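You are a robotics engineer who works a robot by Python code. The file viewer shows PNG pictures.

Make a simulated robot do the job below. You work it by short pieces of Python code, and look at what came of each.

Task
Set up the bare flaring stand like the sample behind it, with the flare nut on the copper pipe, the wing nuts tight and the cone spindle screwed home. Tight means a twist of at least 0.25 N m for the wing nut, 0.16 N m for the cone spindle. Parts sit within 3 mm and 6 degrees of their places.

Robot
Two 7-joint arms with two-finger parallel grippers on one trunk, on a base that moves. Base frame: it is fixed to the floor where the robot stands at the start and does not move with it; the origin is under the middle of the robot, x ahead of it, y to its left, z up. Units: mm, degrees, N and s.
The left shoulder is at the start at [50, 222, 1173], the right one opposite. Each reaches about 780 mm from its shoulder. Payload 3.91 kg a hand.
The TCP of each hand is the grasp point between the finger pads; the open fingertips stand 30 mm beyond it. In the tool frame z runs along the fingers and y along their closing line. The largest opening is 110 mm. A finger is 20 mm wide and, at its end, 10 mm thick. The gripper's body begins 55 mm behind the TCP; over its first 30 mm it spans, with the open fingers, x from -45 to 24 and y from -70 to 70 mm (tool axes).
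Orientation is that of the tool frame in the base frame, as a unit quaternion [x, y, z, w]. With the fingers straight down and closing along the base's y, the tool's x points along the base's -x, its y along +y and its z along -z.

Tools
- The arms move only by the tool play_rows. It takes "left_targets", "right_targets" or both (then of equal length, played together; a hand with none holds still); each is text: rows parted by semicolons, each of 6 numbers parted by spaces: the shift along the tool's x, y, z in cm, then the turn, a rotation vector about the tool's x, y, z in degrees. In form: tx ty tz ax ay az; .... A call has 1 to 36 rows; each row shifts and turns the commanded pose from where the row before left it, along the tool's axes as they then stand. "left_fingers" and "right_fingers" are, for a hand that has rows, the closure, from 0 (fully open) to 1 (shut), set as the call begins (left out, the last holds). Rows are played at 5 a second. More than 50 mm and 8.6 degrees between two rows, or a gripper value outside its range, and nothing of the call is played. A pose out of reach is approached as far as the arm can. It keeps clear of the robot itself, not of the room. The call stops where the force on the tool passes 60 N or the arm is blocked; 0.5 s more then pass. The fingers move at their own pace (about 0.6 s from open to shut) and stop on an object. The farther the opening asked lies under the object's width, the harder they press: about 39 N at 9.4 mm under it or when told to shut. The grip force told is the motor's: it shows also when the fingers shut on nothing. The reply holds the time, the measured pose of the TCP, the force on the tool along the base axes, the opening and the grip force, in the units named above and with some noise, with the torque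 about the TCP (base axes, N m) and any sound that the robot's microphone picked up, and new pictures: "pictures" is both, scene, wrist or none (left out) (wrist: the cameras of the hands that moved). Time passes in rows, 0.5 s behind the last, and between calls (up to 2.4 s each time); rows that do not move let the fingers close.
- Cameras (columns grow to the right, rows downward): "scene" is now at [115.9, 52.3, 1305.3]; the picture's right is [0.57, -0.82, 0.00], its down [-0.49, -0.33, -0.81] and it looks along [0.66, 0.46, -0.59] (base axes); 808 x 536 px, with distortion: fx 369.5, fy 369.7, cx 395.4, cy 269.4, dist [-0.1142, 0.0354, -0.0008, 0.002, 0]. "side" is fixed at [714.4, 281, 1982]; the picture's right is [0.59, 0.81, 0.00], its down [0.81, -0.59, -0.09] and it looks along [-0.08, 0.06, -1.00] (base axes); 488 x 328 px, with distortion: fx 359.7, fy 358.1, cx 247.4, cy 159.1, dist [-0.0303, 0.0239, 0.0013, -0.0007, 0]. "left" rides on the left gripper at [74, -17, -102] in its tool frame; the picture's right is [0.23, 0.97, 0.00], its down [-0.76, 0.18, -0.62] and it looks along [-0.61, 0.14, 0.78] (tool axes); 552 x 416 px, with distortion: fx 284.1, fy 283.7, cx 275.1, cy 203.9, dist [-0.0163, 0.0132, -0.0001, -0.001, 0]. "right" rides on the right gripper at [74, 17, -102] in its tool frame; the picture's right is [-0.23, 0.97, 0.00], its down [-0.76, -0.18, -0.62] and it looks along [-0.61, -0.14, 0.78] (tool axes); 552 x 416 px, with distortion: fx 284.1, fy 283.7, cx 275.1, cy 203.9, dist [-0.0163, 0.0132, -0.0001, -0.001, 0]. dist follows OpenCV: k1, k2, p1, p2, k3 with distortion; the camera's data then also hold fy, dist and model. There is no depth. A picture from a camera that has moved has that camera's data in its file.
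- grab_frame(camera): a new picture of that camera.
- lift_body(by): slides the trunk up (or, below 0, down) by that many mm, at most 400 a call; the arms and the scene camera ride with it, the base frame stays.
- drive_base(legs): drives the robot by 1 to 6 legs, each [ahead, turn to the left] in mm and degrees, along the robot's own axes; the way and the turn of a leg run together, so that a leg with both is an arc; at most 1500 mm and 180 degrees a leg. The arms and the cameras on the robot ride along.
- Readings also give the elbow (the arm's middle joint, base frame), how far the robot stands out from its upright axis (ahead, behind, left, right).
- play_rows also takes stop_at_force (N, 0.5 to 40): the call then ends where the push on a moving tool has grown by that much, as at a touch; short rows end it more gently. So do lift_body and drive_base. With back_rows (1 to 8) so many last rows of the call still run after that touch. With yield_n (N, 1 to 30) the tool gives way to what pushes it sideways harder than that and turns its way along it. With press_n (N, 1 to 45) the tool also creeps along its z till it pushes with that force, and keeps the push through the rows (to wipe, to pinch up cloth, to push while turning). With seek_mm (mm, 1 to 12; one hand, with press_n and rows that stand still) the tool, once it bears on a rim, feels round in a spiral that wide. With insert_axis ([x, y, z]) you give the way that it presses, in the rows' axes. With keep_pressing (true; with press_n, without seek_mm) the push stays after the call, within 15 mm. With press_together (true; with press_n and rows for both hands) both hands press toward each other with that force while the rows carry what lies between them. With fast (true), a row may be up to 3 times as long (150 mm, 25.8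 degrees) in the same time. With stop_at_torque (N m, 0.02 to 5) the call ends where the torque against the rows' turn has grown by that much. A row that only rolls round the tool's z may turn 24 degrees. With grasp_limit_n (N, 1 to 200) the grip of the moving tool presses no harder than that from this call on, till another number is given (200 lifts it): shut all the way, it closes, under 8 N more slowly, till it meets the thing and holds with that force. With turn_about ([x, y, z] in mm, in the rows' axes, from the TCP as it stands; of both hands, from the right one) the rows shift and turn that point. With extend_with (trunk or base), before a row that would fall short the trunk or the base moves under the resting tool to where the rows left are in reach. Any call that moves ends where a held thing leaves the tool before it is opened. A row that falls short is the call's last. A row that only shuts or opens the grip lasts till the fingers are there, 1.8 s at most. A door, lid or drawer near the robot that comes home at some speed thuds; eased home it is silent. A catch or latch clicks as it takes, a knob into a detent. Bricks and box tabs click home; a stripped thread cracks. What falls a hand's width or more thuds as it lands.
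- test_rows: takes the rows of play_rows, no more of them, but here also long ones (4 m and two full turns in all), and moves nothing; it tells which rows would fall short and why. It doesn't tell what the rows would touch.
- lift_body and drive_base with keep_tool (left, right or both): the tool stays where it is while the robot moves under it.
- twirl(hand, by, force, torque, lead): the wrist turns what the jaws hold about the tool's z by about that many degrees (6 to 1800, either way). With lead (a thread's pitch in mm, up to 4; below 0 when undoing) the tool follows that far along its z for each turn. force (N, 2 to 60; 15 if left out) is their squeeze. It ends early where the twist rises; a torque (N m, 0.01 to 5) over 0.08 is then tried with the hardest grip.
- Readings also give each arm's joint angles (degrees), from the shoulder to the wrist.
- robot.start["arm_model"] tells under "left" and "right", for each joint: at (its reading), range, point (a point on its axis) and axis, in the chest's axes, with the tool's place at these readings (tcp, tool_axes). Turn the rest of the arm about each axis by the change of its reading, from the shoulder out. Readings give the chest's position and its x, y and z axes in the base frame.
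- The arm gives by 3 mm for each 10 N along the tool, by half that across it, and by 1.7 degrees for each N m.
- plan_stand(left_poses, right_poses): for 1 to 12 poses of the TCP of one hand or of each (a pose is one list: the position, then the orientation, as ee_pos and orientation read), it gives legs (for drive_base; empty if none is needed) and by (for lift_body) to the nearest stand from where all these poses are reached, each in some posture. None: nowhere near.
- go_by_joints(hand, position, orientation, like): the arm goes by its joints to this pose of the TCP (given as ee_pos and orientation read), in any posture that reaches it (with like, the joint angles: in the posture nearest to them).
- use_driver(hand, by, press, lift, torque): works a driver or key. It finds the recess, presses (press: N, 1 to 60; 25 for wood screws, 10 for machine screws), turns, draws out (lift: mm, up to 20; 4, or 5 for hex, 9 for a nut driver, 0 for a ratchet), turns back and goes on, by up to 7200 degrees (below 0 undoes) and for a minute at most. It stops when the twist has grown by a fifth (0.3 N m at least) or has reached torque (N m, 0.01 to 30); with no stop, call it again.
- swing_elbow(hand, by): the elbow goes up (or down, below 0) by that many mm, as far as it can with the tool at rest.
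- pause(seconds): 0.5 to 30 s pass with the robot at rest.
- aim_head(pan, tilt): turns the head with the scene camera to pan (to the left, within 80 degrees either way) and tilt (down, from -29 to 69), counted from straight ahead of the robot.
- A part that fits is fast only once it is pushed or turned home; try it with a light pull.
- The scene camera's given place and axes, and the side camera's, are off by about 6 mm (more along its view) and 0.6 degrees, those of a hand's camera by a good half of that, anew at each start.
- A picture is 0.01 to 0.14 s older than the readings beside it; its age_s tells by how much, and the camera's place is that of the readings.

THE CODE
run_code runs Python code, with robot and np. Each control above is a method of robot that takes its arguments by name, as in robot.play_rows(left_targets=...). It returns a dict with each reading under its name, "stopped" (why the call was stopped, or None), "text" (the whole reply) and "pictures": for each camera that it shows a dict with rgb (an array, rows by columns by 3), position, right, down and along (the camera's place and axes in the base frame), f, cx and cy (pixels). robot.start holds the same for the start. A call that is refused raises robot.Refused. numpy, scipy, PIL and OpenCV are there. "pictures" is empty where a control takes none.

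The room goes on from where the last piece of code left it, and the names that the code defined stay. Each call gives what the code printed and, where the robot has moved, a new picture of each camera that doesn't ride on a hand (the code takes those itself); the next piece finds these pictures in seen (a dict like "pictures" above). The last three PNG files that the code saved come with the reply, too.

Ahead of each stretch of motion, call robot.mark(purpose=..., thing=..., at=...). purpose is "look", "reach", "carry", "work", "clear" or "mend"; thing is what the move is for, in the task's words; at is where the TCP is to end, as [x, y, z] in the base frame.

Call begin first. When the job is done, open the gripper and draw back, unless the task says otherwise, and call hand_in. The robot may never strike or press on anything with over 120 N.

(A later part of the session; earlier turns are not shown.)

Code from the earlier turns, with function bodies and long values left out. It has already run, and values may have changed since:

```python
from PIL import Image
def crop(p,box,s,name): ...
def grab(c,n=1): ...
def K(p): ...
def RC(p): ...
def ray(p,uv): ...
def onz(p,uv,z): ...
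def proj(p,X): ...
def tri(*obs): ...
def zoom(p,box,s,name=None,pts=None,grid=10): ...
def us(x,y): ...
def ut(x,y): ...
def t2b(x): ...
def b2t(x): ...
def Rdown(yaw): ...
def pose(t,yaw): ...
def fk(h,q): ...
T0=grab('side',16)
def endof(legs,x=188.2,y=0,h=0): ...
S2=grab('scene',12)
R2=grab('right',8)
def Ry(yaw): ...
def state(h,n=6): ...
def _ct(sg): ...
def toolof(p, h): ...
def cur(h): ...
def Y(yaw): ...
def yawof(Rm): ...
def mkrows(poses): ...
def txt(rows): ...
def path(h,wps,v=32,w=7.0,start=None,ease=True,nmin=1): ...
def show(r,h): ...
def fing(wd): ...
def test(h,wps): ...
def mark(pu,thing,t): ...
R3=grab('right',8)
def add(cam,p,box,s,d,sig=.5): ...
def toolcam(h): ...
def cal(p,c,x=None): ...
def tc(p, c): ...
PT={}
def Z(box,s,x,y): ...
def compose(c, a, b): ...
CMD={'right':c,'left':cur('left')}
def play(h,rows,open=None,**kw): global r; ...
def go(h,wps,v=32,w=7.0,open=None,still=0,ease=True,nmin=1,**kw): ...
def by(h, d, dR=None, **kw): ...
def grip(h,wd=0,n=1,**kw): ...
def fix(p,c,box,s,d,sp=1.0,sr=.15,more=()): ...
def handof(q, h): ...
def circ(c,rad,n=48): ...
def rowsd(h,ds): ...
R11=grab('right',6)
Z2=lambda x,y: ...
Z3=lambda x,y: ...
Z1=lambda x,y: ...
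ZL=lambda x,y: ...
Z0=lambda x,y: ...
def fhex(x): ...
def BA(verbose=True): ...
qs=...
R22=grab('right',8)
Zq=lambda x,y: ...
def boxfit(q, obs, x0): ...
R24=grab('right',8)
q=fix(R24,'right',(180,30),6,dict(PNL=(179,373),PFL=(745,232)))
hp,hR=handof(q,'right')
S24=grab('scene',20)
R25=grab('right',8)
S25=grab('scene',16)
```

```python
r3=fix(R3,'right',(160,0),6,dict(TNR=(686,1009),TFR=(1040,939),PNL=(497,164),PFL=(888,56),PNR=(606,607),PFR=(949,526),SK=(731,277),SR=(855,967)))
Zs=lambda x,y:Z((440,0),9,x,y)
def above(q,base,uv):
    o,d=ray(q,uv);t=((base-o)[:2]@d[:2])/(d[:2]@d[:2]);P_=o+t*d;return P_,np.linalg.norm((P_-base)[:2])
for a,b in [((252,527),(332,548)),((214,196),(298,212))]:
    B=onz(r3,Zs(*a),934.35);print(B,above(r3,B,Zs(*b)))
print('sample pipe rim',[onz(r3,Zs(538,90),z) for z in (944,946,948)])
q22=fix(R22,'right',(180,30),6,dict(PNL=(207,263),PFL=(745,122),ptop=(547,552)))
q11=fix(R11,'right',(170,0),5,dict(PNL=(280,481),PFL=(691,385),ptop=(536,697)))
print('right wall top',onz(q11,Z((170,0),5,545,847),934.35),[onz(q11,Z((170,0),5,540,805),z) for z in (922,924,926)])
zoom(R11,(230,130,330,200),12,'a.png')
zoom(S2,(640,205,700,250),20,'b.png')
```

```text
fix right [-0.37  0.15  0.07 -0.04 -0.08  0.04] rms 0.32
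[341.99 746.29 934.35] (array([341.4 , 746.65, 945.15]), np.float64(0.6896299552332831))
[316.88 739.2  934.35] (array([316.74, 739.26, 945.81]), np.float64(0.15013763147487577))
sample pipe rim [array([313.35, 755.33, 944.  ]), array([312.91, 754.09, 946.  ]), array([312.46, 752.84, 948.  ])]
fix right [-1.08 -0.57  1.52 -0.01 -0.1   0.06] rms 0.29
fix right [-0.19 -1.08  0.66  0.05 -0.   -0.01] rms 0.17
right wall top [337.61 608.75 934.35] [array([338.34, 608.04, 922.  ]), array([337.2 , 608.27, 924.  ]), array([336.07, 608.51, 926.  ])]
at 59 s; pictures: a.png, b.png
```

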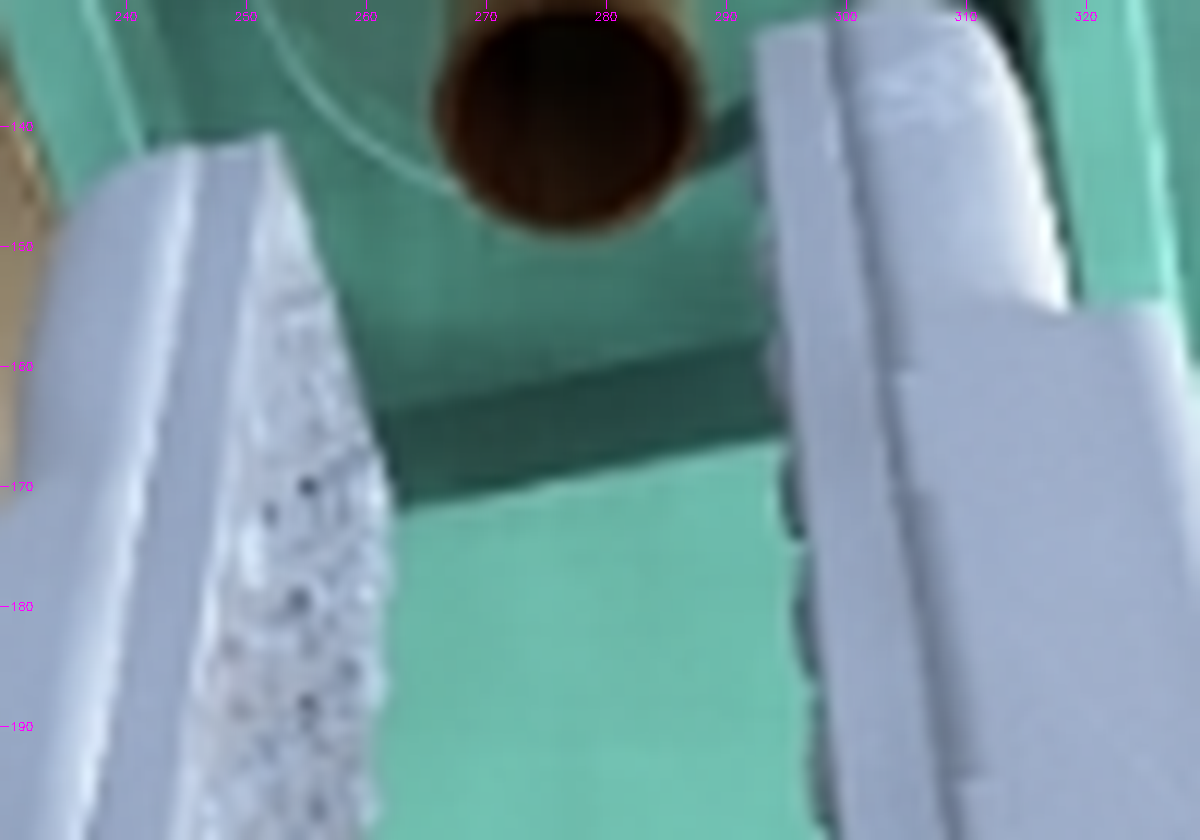

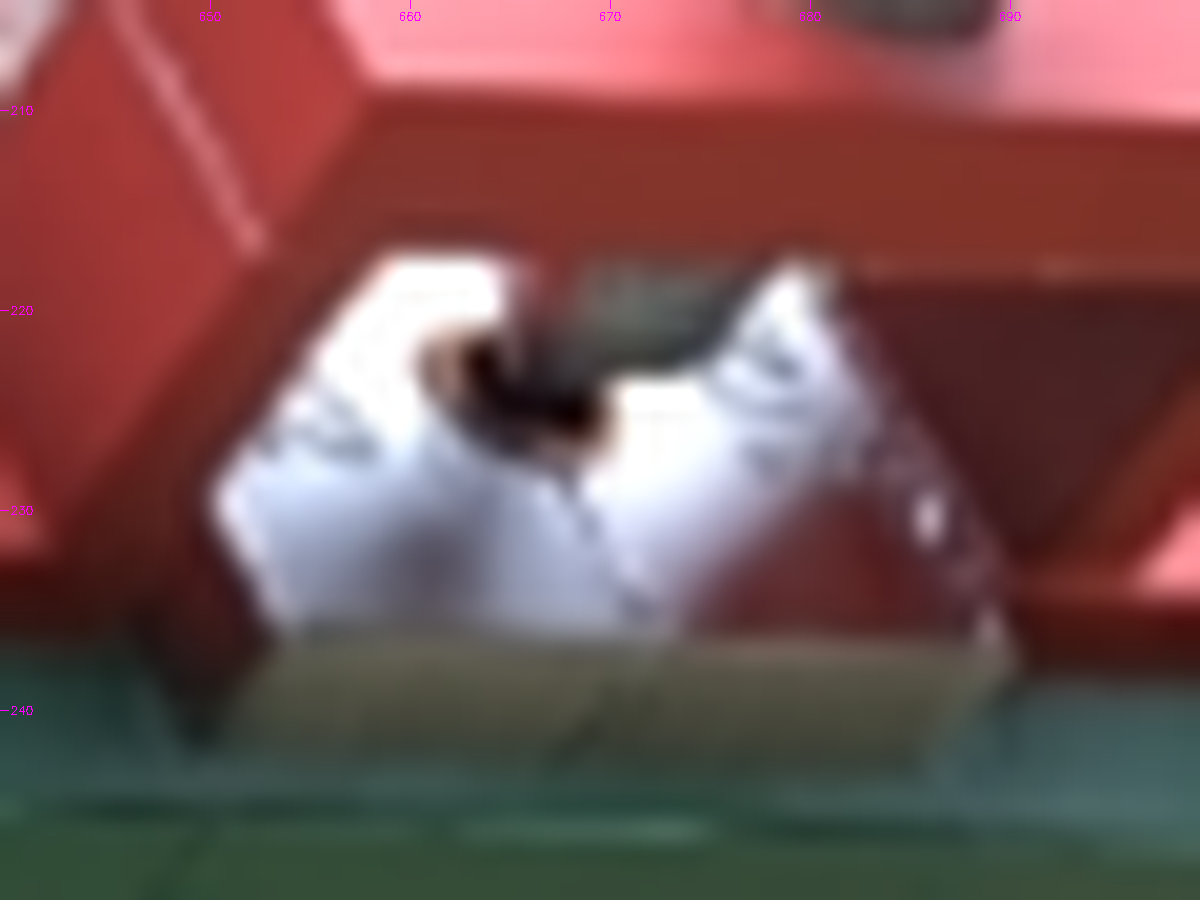

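```python
r2=tc(R2,'right')
dl=np.array([onz(r2,Z((0,20),5,*a),869.5) for a in [(966,885),(1079,935),(1051,983),(941,935)]]);print(dl,dl.mean(0),onz(tc(T0,'side'),ut(645,128),869.5))
ax=(dl[1]-dl[0])+(dl[2]-dl[3]);yl=np.degrees(np.arctan2(ax[1],ax[0]))-180;print(yl)
mark('clear','die half',(323,614,1000))
play('right',rowsd('right',[(-0.3,0.3,3.0),(0.6,0,1.4)]))
grip('right',50,n=1)
R26=grab('right',6)
p0=CMD['right'][0]
go('right',[((p0[0],p0[1],998),None)],v=18,ease=False,open=56)
R27=grab('right',8);S27=grab('scene',12)
zoom(R27,(180,30,380,230),6,'a.png')
zoom(S27,(340,200,500,330),7,'c.png')
```

```text
[[117.06 788.5  869.5 ]
 [ 78.33 808.35 869.5 ]
 [ 89.99 832.56 869.5 ]
 [128.47 812.35 869.5 ]] [103.46 810.44 869.5 ] [103.42 811.06 869.5 ]
-27.42271239707935
err vs cmd [ 1.01 -0.67 -0.52] rot [-0.05  0.03 -0.01] rows 2
right t 59.5 pos [324.16 613.68 969.14] yaw -90.55 tilt [-0.05 -0.03] read [324.31 613.38 968.5 ] 
  F [-1.56  0.06 -0.2 ] T [0.04 0.02 0.01] grip 42.4 38.8 q [77.6, 86.4, -80.9, 132.2, -92.7, 88.1, -26.2] elbow [ 572.32  465.12 1166.7 ] chest z 1171.8
   stops so far: 1
err vs cmd [ 1.11 -0.63 -0.5 ] rot [-0.06  0.02 -0.02] rows 1
right t 60.0 pos [324.27 613.72 969.16] yaw -90.56 tilt [-0.04 -0.04] read [324.31 613.38 968.5 ] 
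  F [ 0.22  0.04 -0.1 ] T [-0.03 -0.03  0.02] grip 49.1 0.1 q [77.6, 86.4, -80.9, 132.2, -92.7, 88.1, -26.2] elbow [ 572.32  465.12 1166.7 ] chest z 1171.9
   stops so far: 1
err vs cmd [ 2.43 -1.3  -1.26] rot [ 0.01  0.02 -0.05] rows 2
right t 60.8 pos [325.59 613.05 996.74] yaw -90.59 tilt [-0.04  0.03] read [324.12 612.98 996.5 ] 
  F [ 0.04 -0.22 -0.9 ] T [ 0.01  0.04 -0.02] grip 55.6 0.0 q [80.6, 86.7, -77.2, 132.4, -88.1, 92.9, -26.3] elbow [ 571.72  465.42 1171.4 ] chest z 1171.9
   stops so far: 1
at 61 s; pictures: scene, side, a.png, c.png
```

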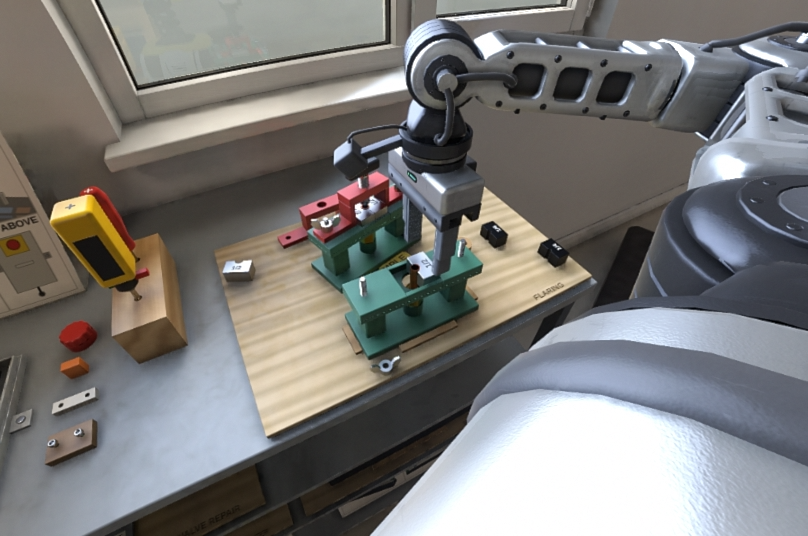

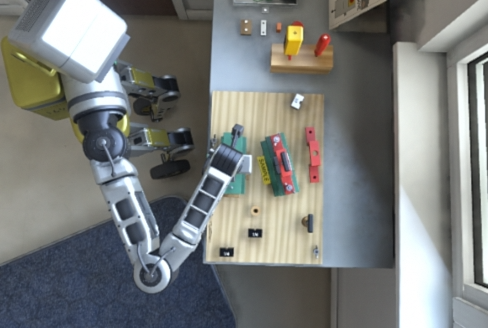

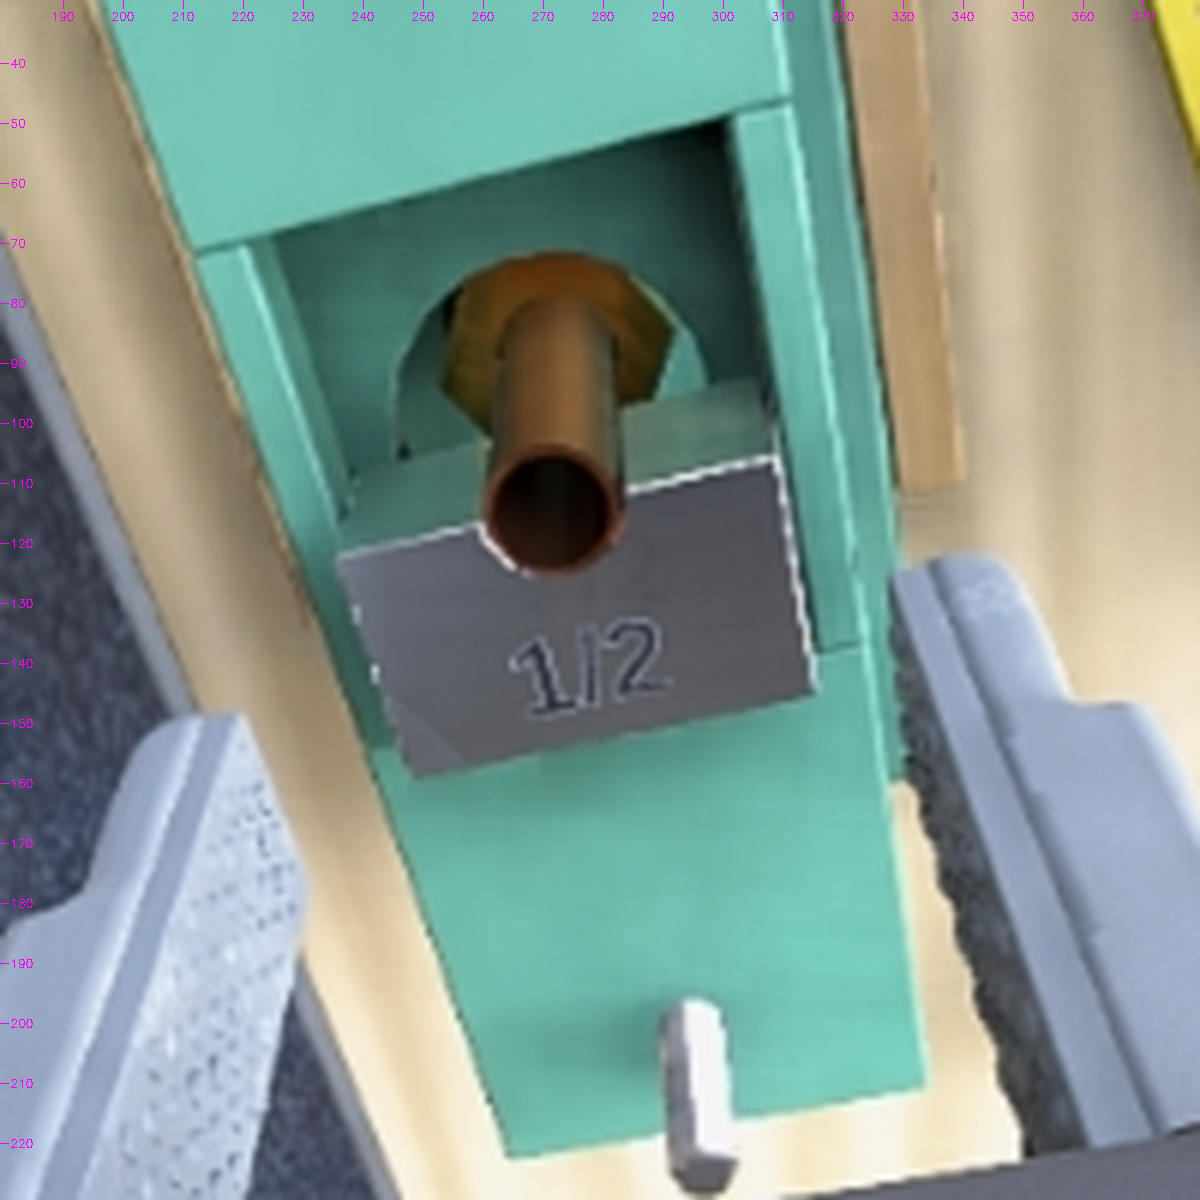

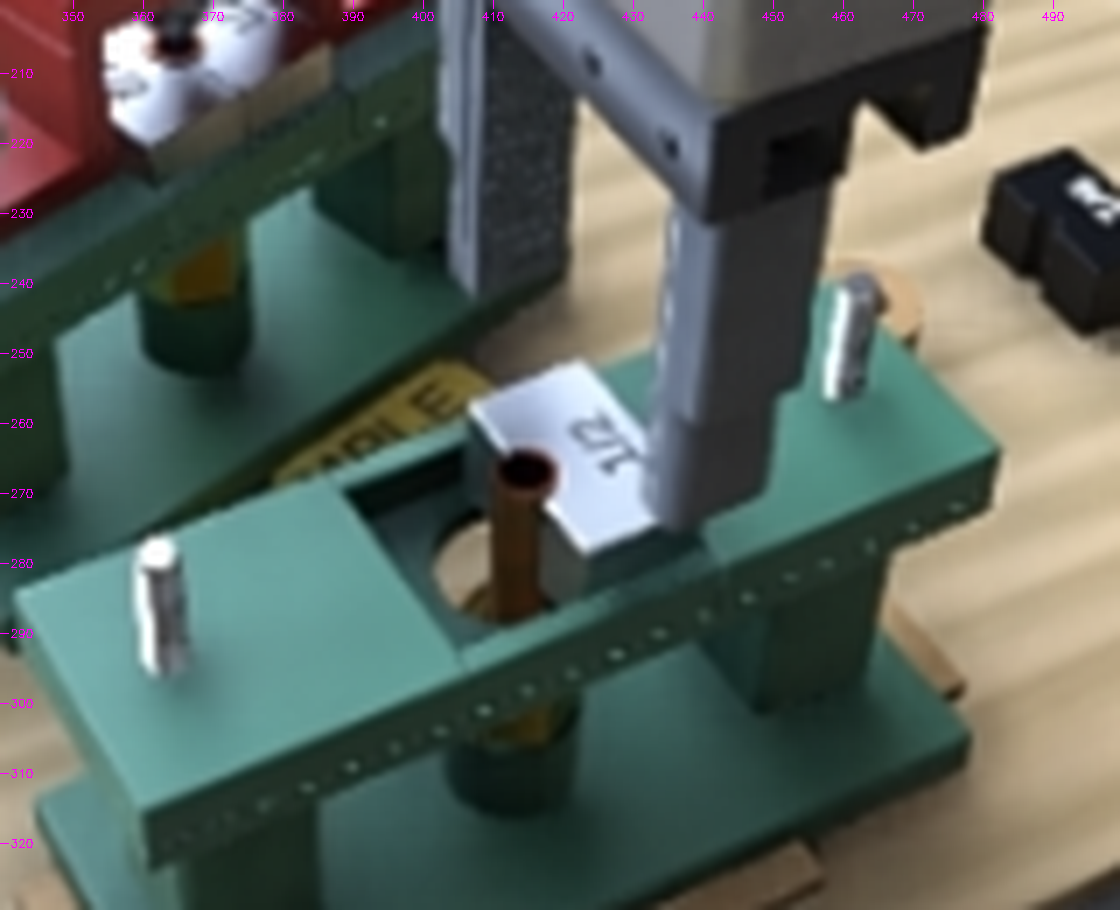

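```python
q27=fix(R27,'right',(180,30),6,dict(PNL=(243,241),PFL=(728,116),TNR=(508,1160),TFR=(927,1085),SR=(707,1171)))
for a,b in [((335,553),(586,551)),((777,455),(468,403)),((818,692),(581,360))]: print(tri((q27,Zq(*a)),(qs,Z((340,200),7,*b))))
print([onz(q27,Zq(*a),945.8) for a in [(335,553),(777,455),(818,692),(413,779)]],onz(q27,Zq(553,510),946.9))
mark('reach','die half',(103.5,810.5,894))
go('right',[((290,625,1020),-83),((170,715,1018),-50),((108,800,975),-30),((103.5,810.5,920),yl)],v=32,w=8,still=1)
R28=grab('right',8);S28=grab('scene',12)
q=tc(R28,'right')
zoom(R28,(0,0,552,260),2.5,'a.png',grid=50)
zoom(R28,(190,70,360,200),7,'b.png',pts=proj(q,dl))
```

```text
fix right [-0.4  -0.28 -0.76  0.04  0.01  0.11] rms 0.39
(array([311.16, 592.33, 945.67]), [0.00252541414004618, 0.0025254141400797227])
(array([311.58, 634.76, 945.71]), [0.17586669143350325, 0.17586669143344952])
(array([336.34, 634.84, 945.48]), [0.18358525330622885, 0.1835852533062438])
[array([311.12, 592.36, 945.8 ]), array([311.73, 634.73, 945.8 ]), array([336.38, 634.82, 945.8 ]), array([336.35, 592.39, 945.8 ])] [311.52 613.62 946.9 ]
err vs cmd [ 0.77 -1.08  0.16] rot [-0.14  0.12 -0.17] rows 14
right t 63.9 pos [104.27 809.42 920.16] yaw -27.59 tilt [-0.12 -0.14] read [105.1 810.2 921.3] 
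  F [0.3 0.1 0. ] T [ 0.01 -0.01  0.03] grip 55.6 0.0 q [79.4, 27.2, -83.5, 66.4, -99.0, 87.6, -96.2] elbow [ 333.68  632.55 1125.5 ] chest z 1171.3
   stops so far: 1
at 64 s; pictures: scene, side, a.png, b.png
```

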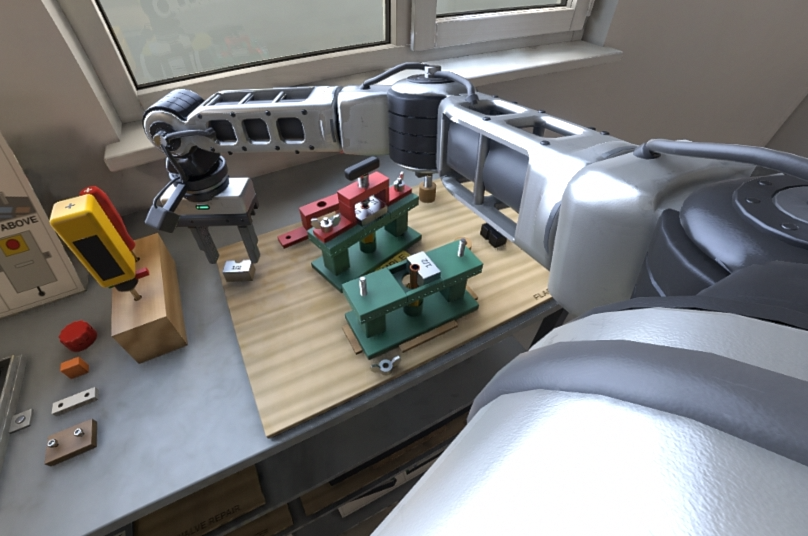

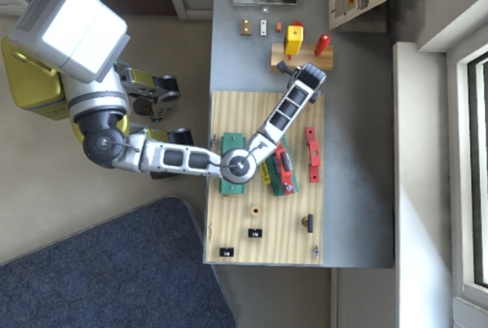

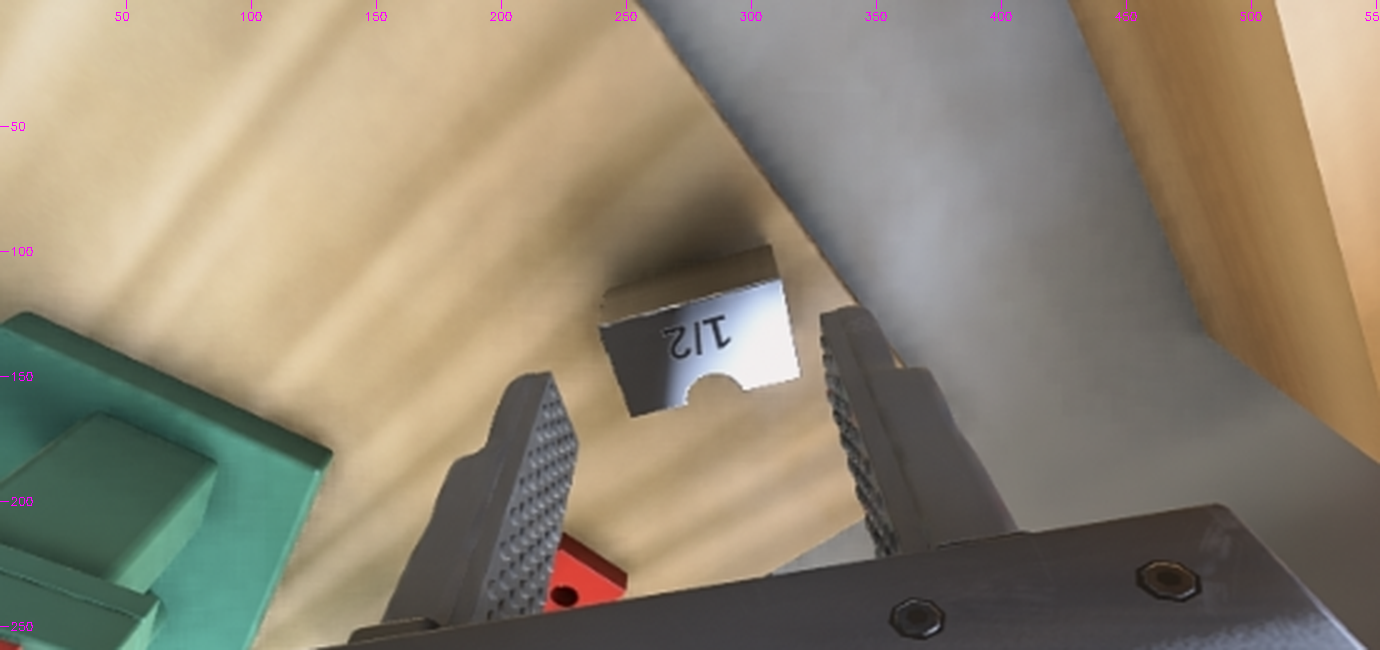

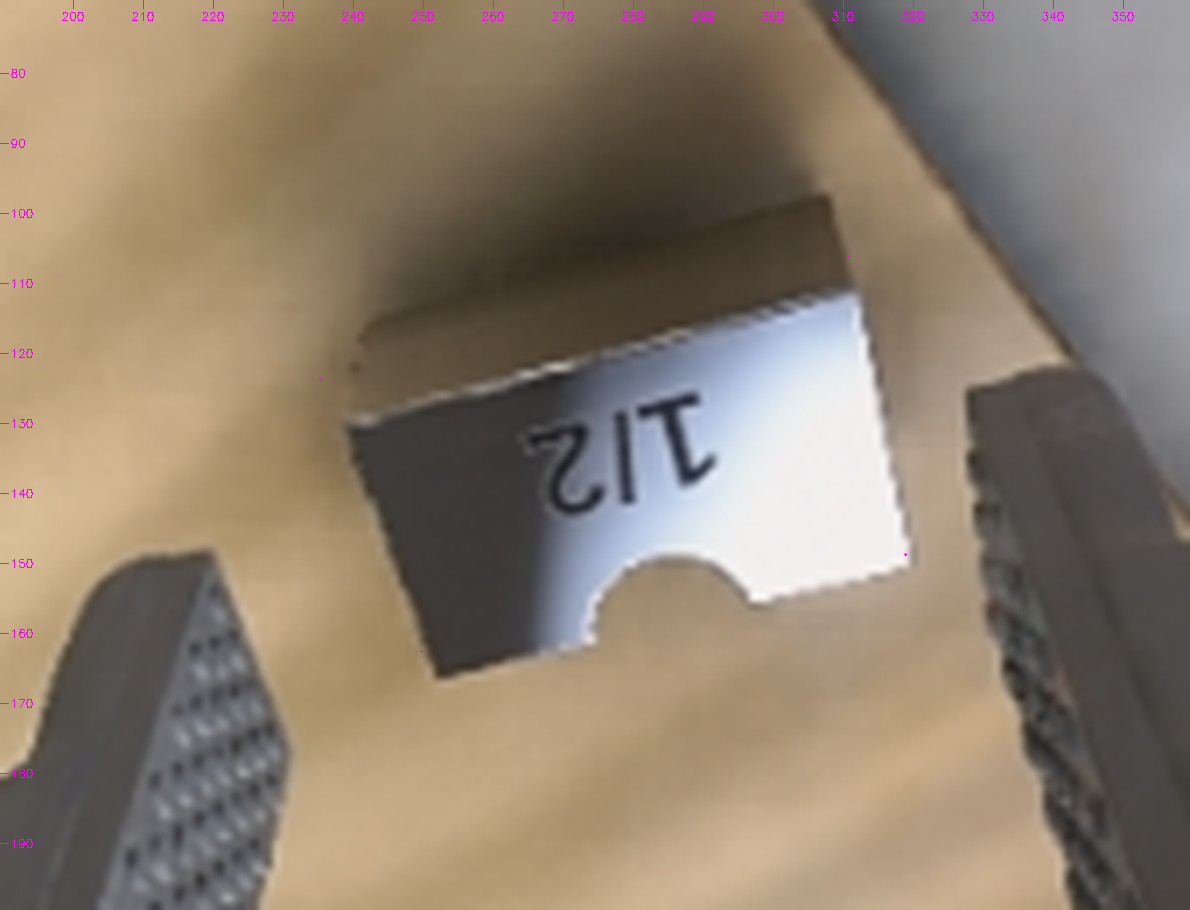

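```python
hp,hR=handof(q,'right')
Zd=lambda x,y:Z((190,70),7,x,y)
for z in [868,869,870,871]:
    dl=np.array([onz(q,Zd(*a),z) for a in [(345,424),(858,289),(912,567),(438,682)]]);ax=(dl[1]-dl[0])+(dl[2]-dl[3]);yl=np.degrees(np.arctan2(ax[1],ax[0]))-180
    print(z,np.linalg.norm(ax)/2,np.linalg.norm(dl[2]+dl[3]-dl[0]-dl[1])/2,yl,dl.mean(0)-hp)
    if z==870: d=dl.mean(0)-hp;dy=yl-yawof(hR)
print('y1',onz(q,(565/2.5-.5,596/2.5-.5),857))
by('right',(d[0],d[1],d[2]+23.5),dR=(0,0,dy),v=11,still=1)
R29=grab('right',4)
grip('right',0,n=2)
R30=grab('right',6)
Image.fromarray(np.hstack([zoom(R29,(190,90,360,220),4),zoom(R30,(190,90,360,220),4)])).save('a.png')
```

```text
868 43.62663683764735 25.782011764668848 -25.078121417159338 [  0.52   4.43 -52.16]
869 43.348036380044306 25.6173673915009 -25.07812141715931 [  0.22   4.04 -51.16]
870 43.069435922441265 25.452723018332893 -25.078121417159366 [ -0.09   3.66 -50.16]
871 42.790835464838224 25.288078645164838 -25.07812141715931 [ -0.39   3.27 -49.16]
y1 [199.6  856.27 857.  ]
err vs cmd [ 0.84 -0.16 -1.02] rot [-0.12  0.18  0.14] rows 5
right t 65.4 pos [104.25 814.   892.32] yaw -24.77 tilt [-0.18 -0.12] read [103.94 813.35 892.9 ] 
  F [ 0.79 -0.53 -0.2 ] T [-0.03  0.    0.02] grip 55.6 0.0 q [77.1, 26.0, -84.5, 63.3, -100.0, 84.6, -100.5] elbow [ 328.65  630.07 1114.9 ] chest z 1171.3
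   stops so far: 1
err vs cmd [ 0.73 -0.11 -1.01] rot [-0.16  0.12  0.16] rows 2
right t 66.1 pos [104.15 814.05 892.34] yaw -24.75 tilt [-0.12 -0.16] read [103.94 813.35 892.9 ] 
  F [ 0.56  0.43 -0.2 ] T [-0.01 -0.01  0.01] grip 42.8 39.2 q [77.1, 25.9, -84.5, 63.2, -100.0, 84.6, -100.5] elbow [ 328.65  630.07 1114.9 ] chest z 1171.3
   stops so far: 1
at 66 s; pictures: scene, side, a.png
```

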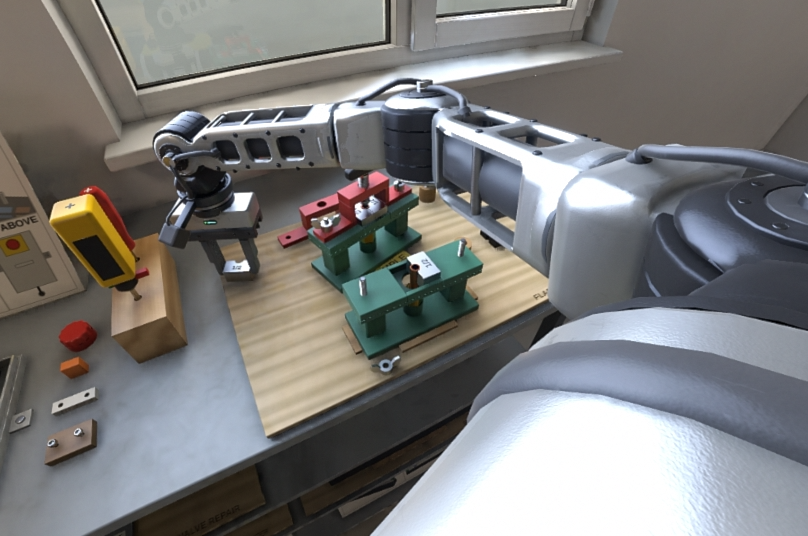

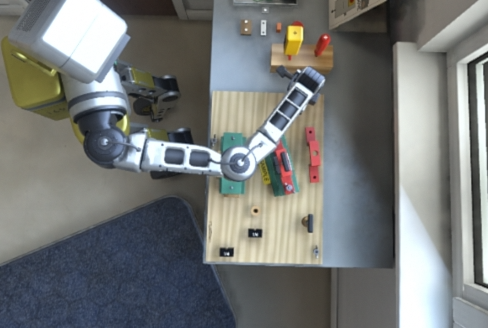

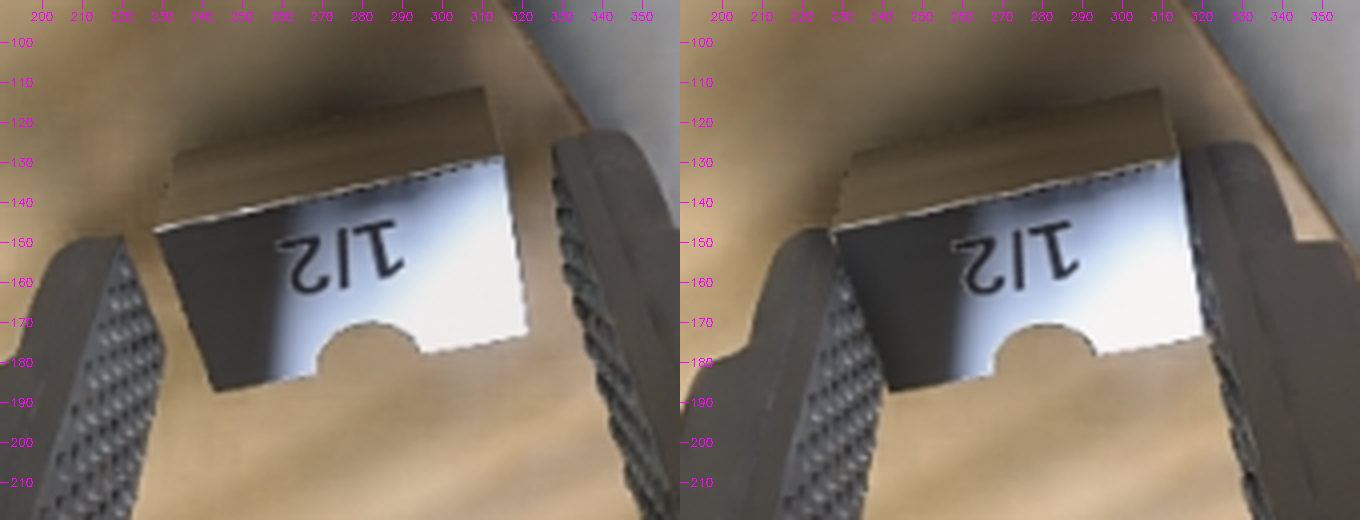

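```python
mark('carry','die half',(298.3,613.5,969))
p0=CMD['right'][0]
go('right',[((p0[0],p0[1],935),None),((150,735,1015),-45),((262,628,1026),-83),((292,613.6,1005),-90),((293.5,613.5,985),-90)],v=32,w=8,still=1)
R31=grab('right',8);S31=grab('scene',16)
q=tc(R31,'right')
zoom(R31,(180,70,380,250),6.5,'a.png',pts=proj(q,[PT[k] for k in ['ptop','SL','SR','TFR','TNR','TFL','TNL','PNL','PFL','PNR','PFR']]))
zoom(S31,(340,220,500,330),8,'b.png')
zoom(R31,(100,0,400,150),4,'c.png',pts=proj(q,[PT[k] for k in ['ptop','SL','SR','TFR','TNR','TFL','TNL','PNL','PFL','PNR','PFR']]))
```

```text
err vs cmd [ 0.5  -1.02 -0.98] rot [-0.13  0.17 -0.16] rows 15
right t 69.4 pos [294.   612.48 984.02] yaw -90.16 tilt [-0.17 -0.13] read [294.36 612.33 984.3 ] 
  F [ 0.29 -0.54 -3.  ] T [ 0.01 -0.03  0.  ] grip 42.8 39.1 q [76.9, 80.3, -75.8, 132.7, -90.6, 92.4, -20.3] elbow [ 559.09  494.68 1163.2 ] chest z 1171.3
   stops so far: 1
at 69 s; pictures: scene, side, a.png, b.png, c.png
```

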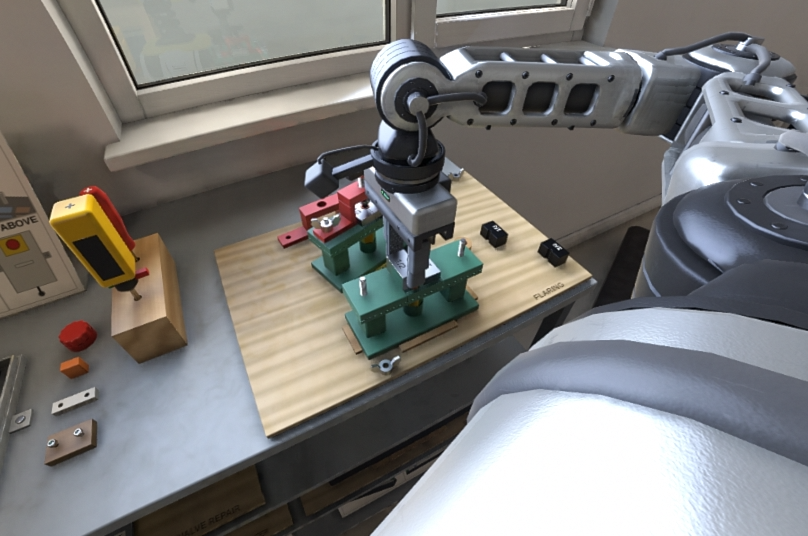

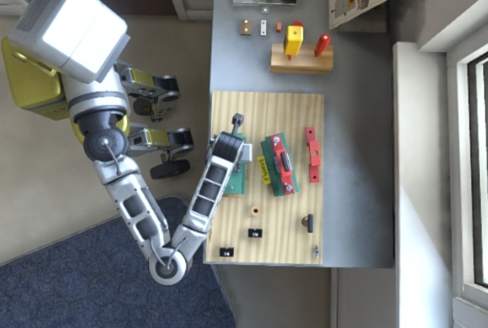

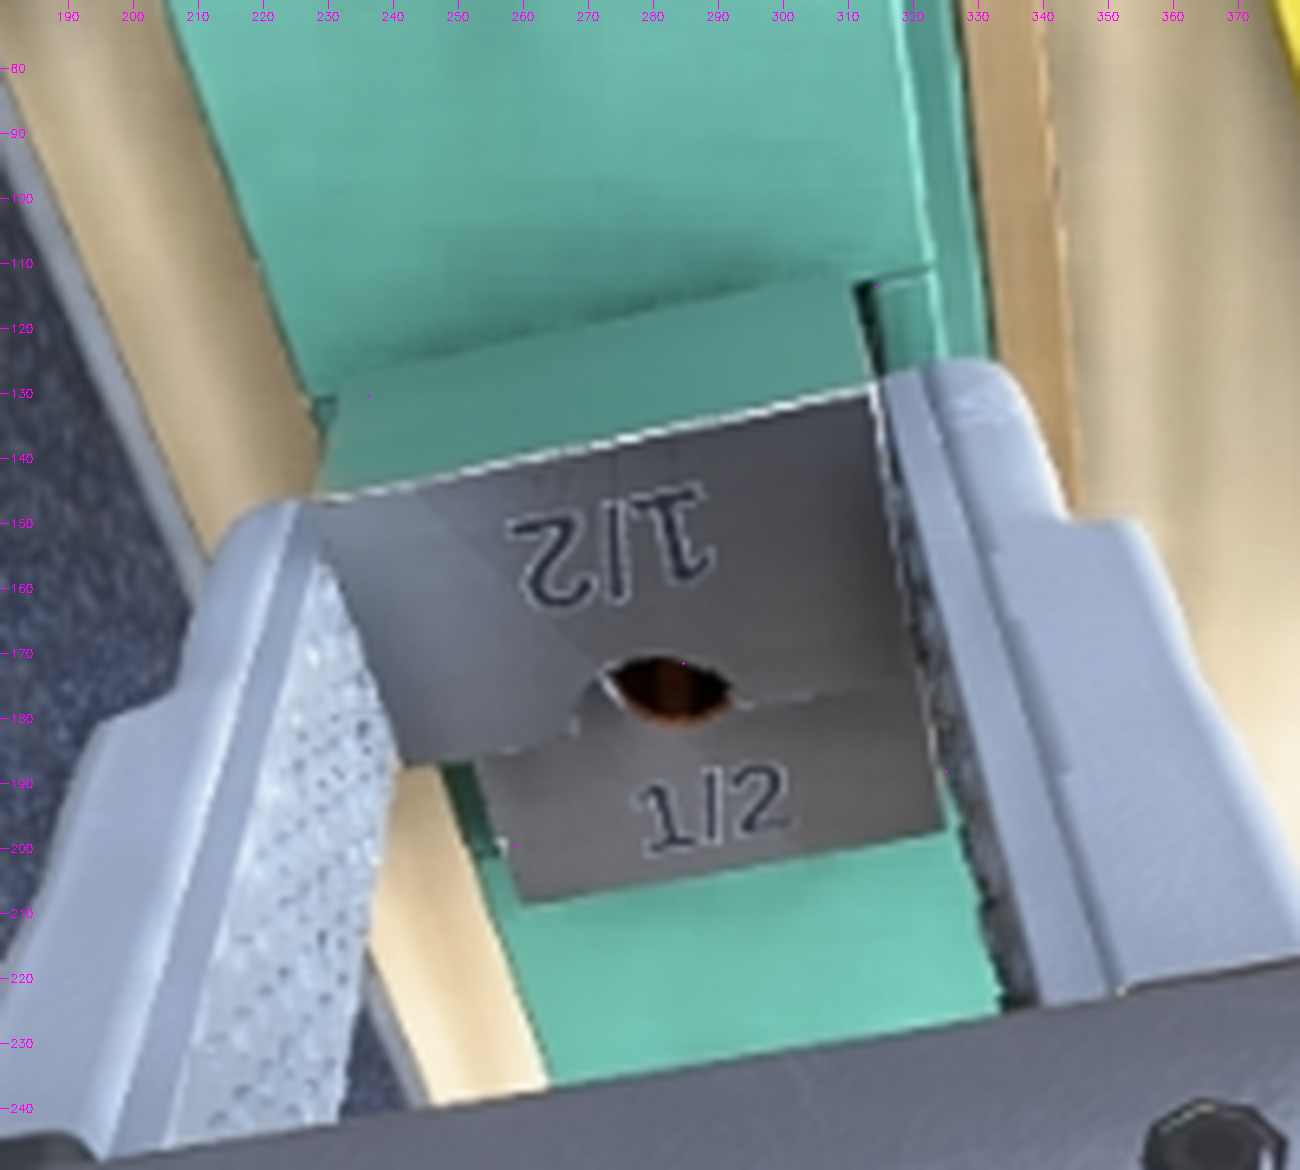

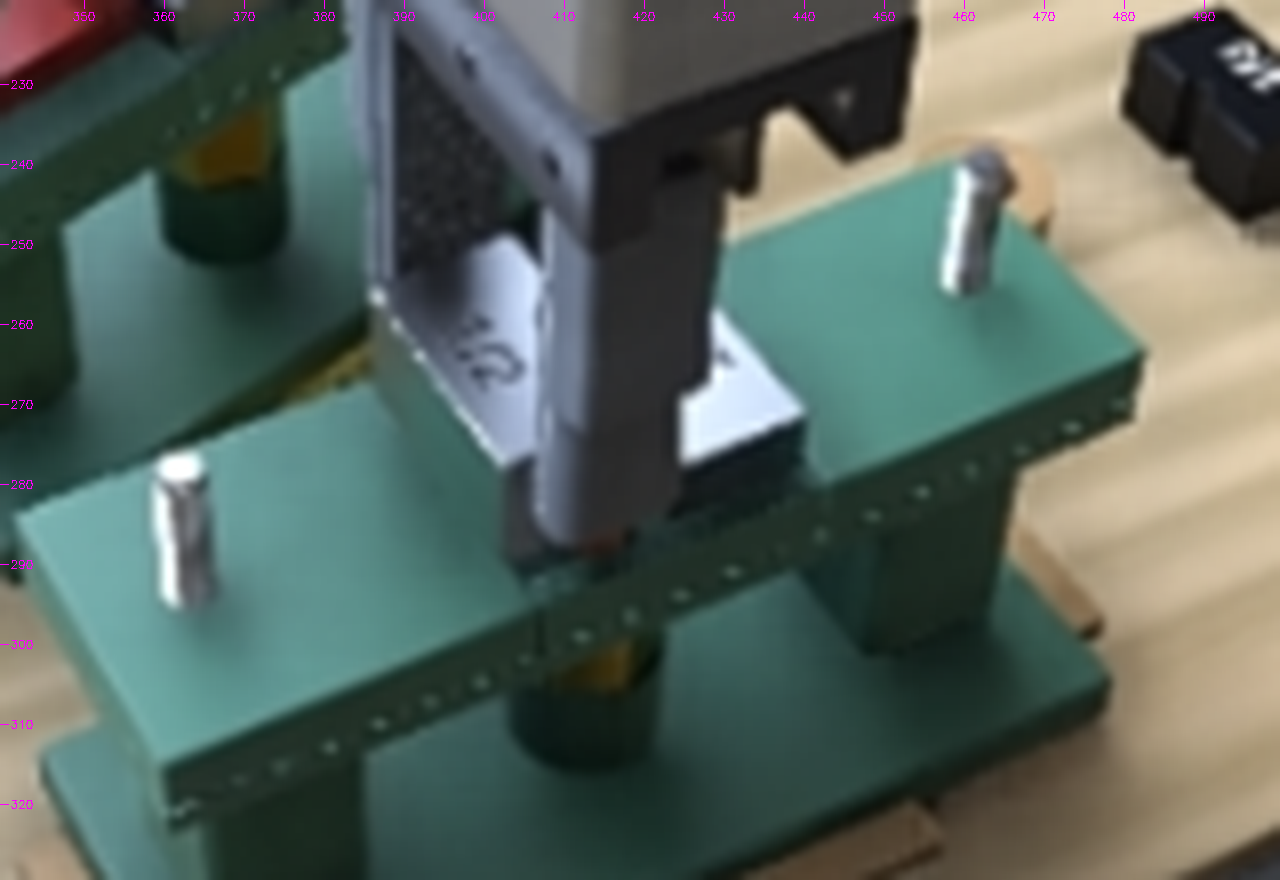

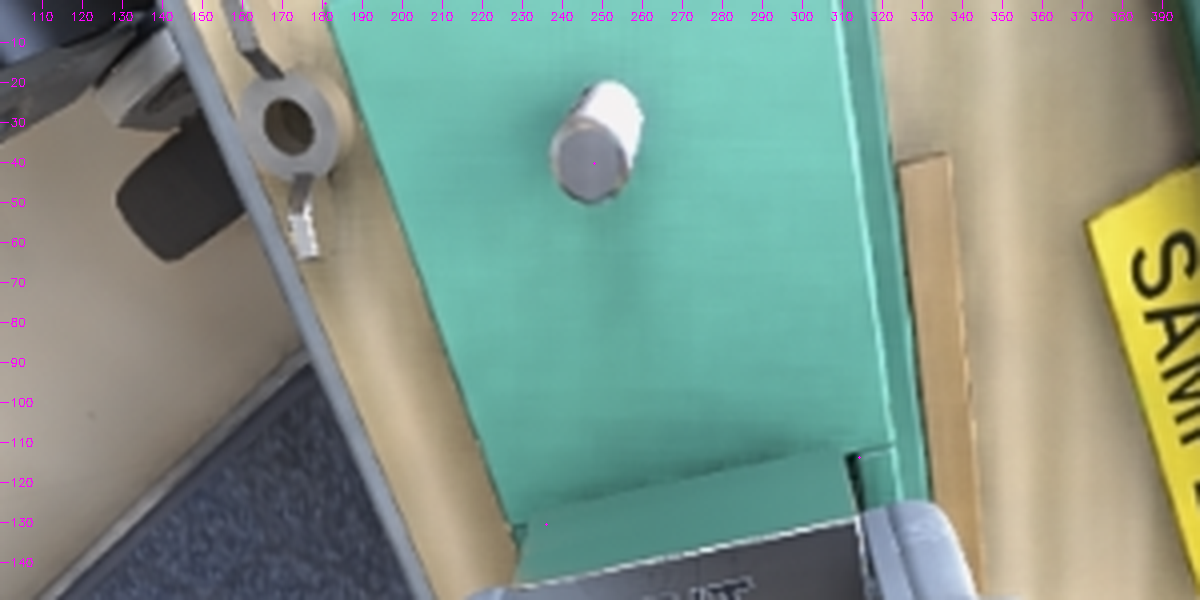

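```python
Ze=lambda x,y:Z((180,70),6.5,x,y)
PT['dFR']=np.array([336.38,634.82,945.8]);PT['dNR']=np.array([336.35,592.39,945.8])
q=fix(R31,'right',(180,70),6.5,dict(PFL=(872,281),dFR=(945,829),dNR=(524,905)),more=[(PT['SL'],Z((100,0),4,590,160))])
hp,hR=handof(q,'right');print(hp,yawof(hR),np.degrees(hR[:2,2]))
for a,b in [((311,502),(503,467)),((873,385),(371,292)),((917,677),(510,234))]: print(tri((q,Ze(*a)),(qs,Z((340,220),8,*b))))
for z in [960,961,962]: 
    A=np.array([onz(q,Ze(*a),z) for a in [(311,502),(873,385),(917,677),(401,768)]]);print(z,A[:,:2].ravel(),A.mean(0))
for z in [937,938,939]: print([onz(q,Ze(*a),z) for a in [(342,376),(847,265)]])
print('wn1',onz(q,Z((100,0),4,289,127),860),onz(q,Z((100,0),4,308,258),870))
```

```text
fix right [ 0.33  0.33 -0.04 -0.04  0.04  0.  ] rms 0.14
[294.39 612.82 984.32] -90.13717365690707 [-0.12 -0.1 ]
(array([280.92, 591.39, 963.2 ]), [0.09999039960940717, 0.09999039960931462])
(array([281.29, 633.82, 962.68]), [0.1952806295574294, 0.19528062955742634])
(array([305.93, 633.62, 964.11]), [0.1540038820732043, 0.15400388207329013])
960 [282.5  590.42 282.74 633.93 308.85 633.79 308.12 589.66] [295.55 611.95 960.  ]
961 [282.04 590.72 282.28 633.89 308.18 633.76 307.46 589.97] [294.99 612.08 961.  ]
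962 [281.58 591.02 281.82 633.85 307.51 633.72 306.8  590.27] [294.43 612.22 962.  ]
[array([282.23, 590.1 , 937.  ]), array([282.37, 634.23, 937.  ])]
[array([281.85, 590.36, 938.  ]), array([281.98, 634.19, 938.  ])]
[array([281.46, 590.62, 939.  ]), array([281.59, 634.16, 939.  ])]
wn1 [235.4  551.92 860.  ] [254.15 549.59 870.  ]
at 69 s; pictures: none, as the robot has not moved
```

```python
play('right',rowsd('right',[(3.2,0.9,-0.8),(1.9,0.1,-1.2),(0,0,-1.4),(0,0,-2),(0,0,-3),(0,0,-3),(0,0,-2.6),(0,0,-1.6)]),stop_at_force=7)
R32=grab('right',8);S32=grab('scene',12)
q=tc(R32,'right')
zoom(R32,(180,70,380,250),6.5,'a.png',pts=proj(q,[PT[k] for k in ['ptop','SL','SR','TFR','TNR','TFL','TNL','PNL','PFL','PNR','PFR']]))
```

```text
err vs cmd [ 0.17 -0.3  -1.96] rot [-0.01  0.05 -0.13] rows 8
right t 71.5 pos [298.77 614.2  967.44] yaw -90.13 tilt [-0.05 -0.01] read [297.93 613.43 967.9 ] 
  F [ 1.15  0.63 -1.1 ] T [ 0.02 -0.02  0.03] grip 42.8 38.4 q [74.7, 81.1, -77.2, 132.5, -93.3, 89.9, -21.3] elbow [ 561.04  487.22 1159.2 ] chest z 1171.3
   stops so far: 1
at 72 s; pictures: scene, side, a.png
```

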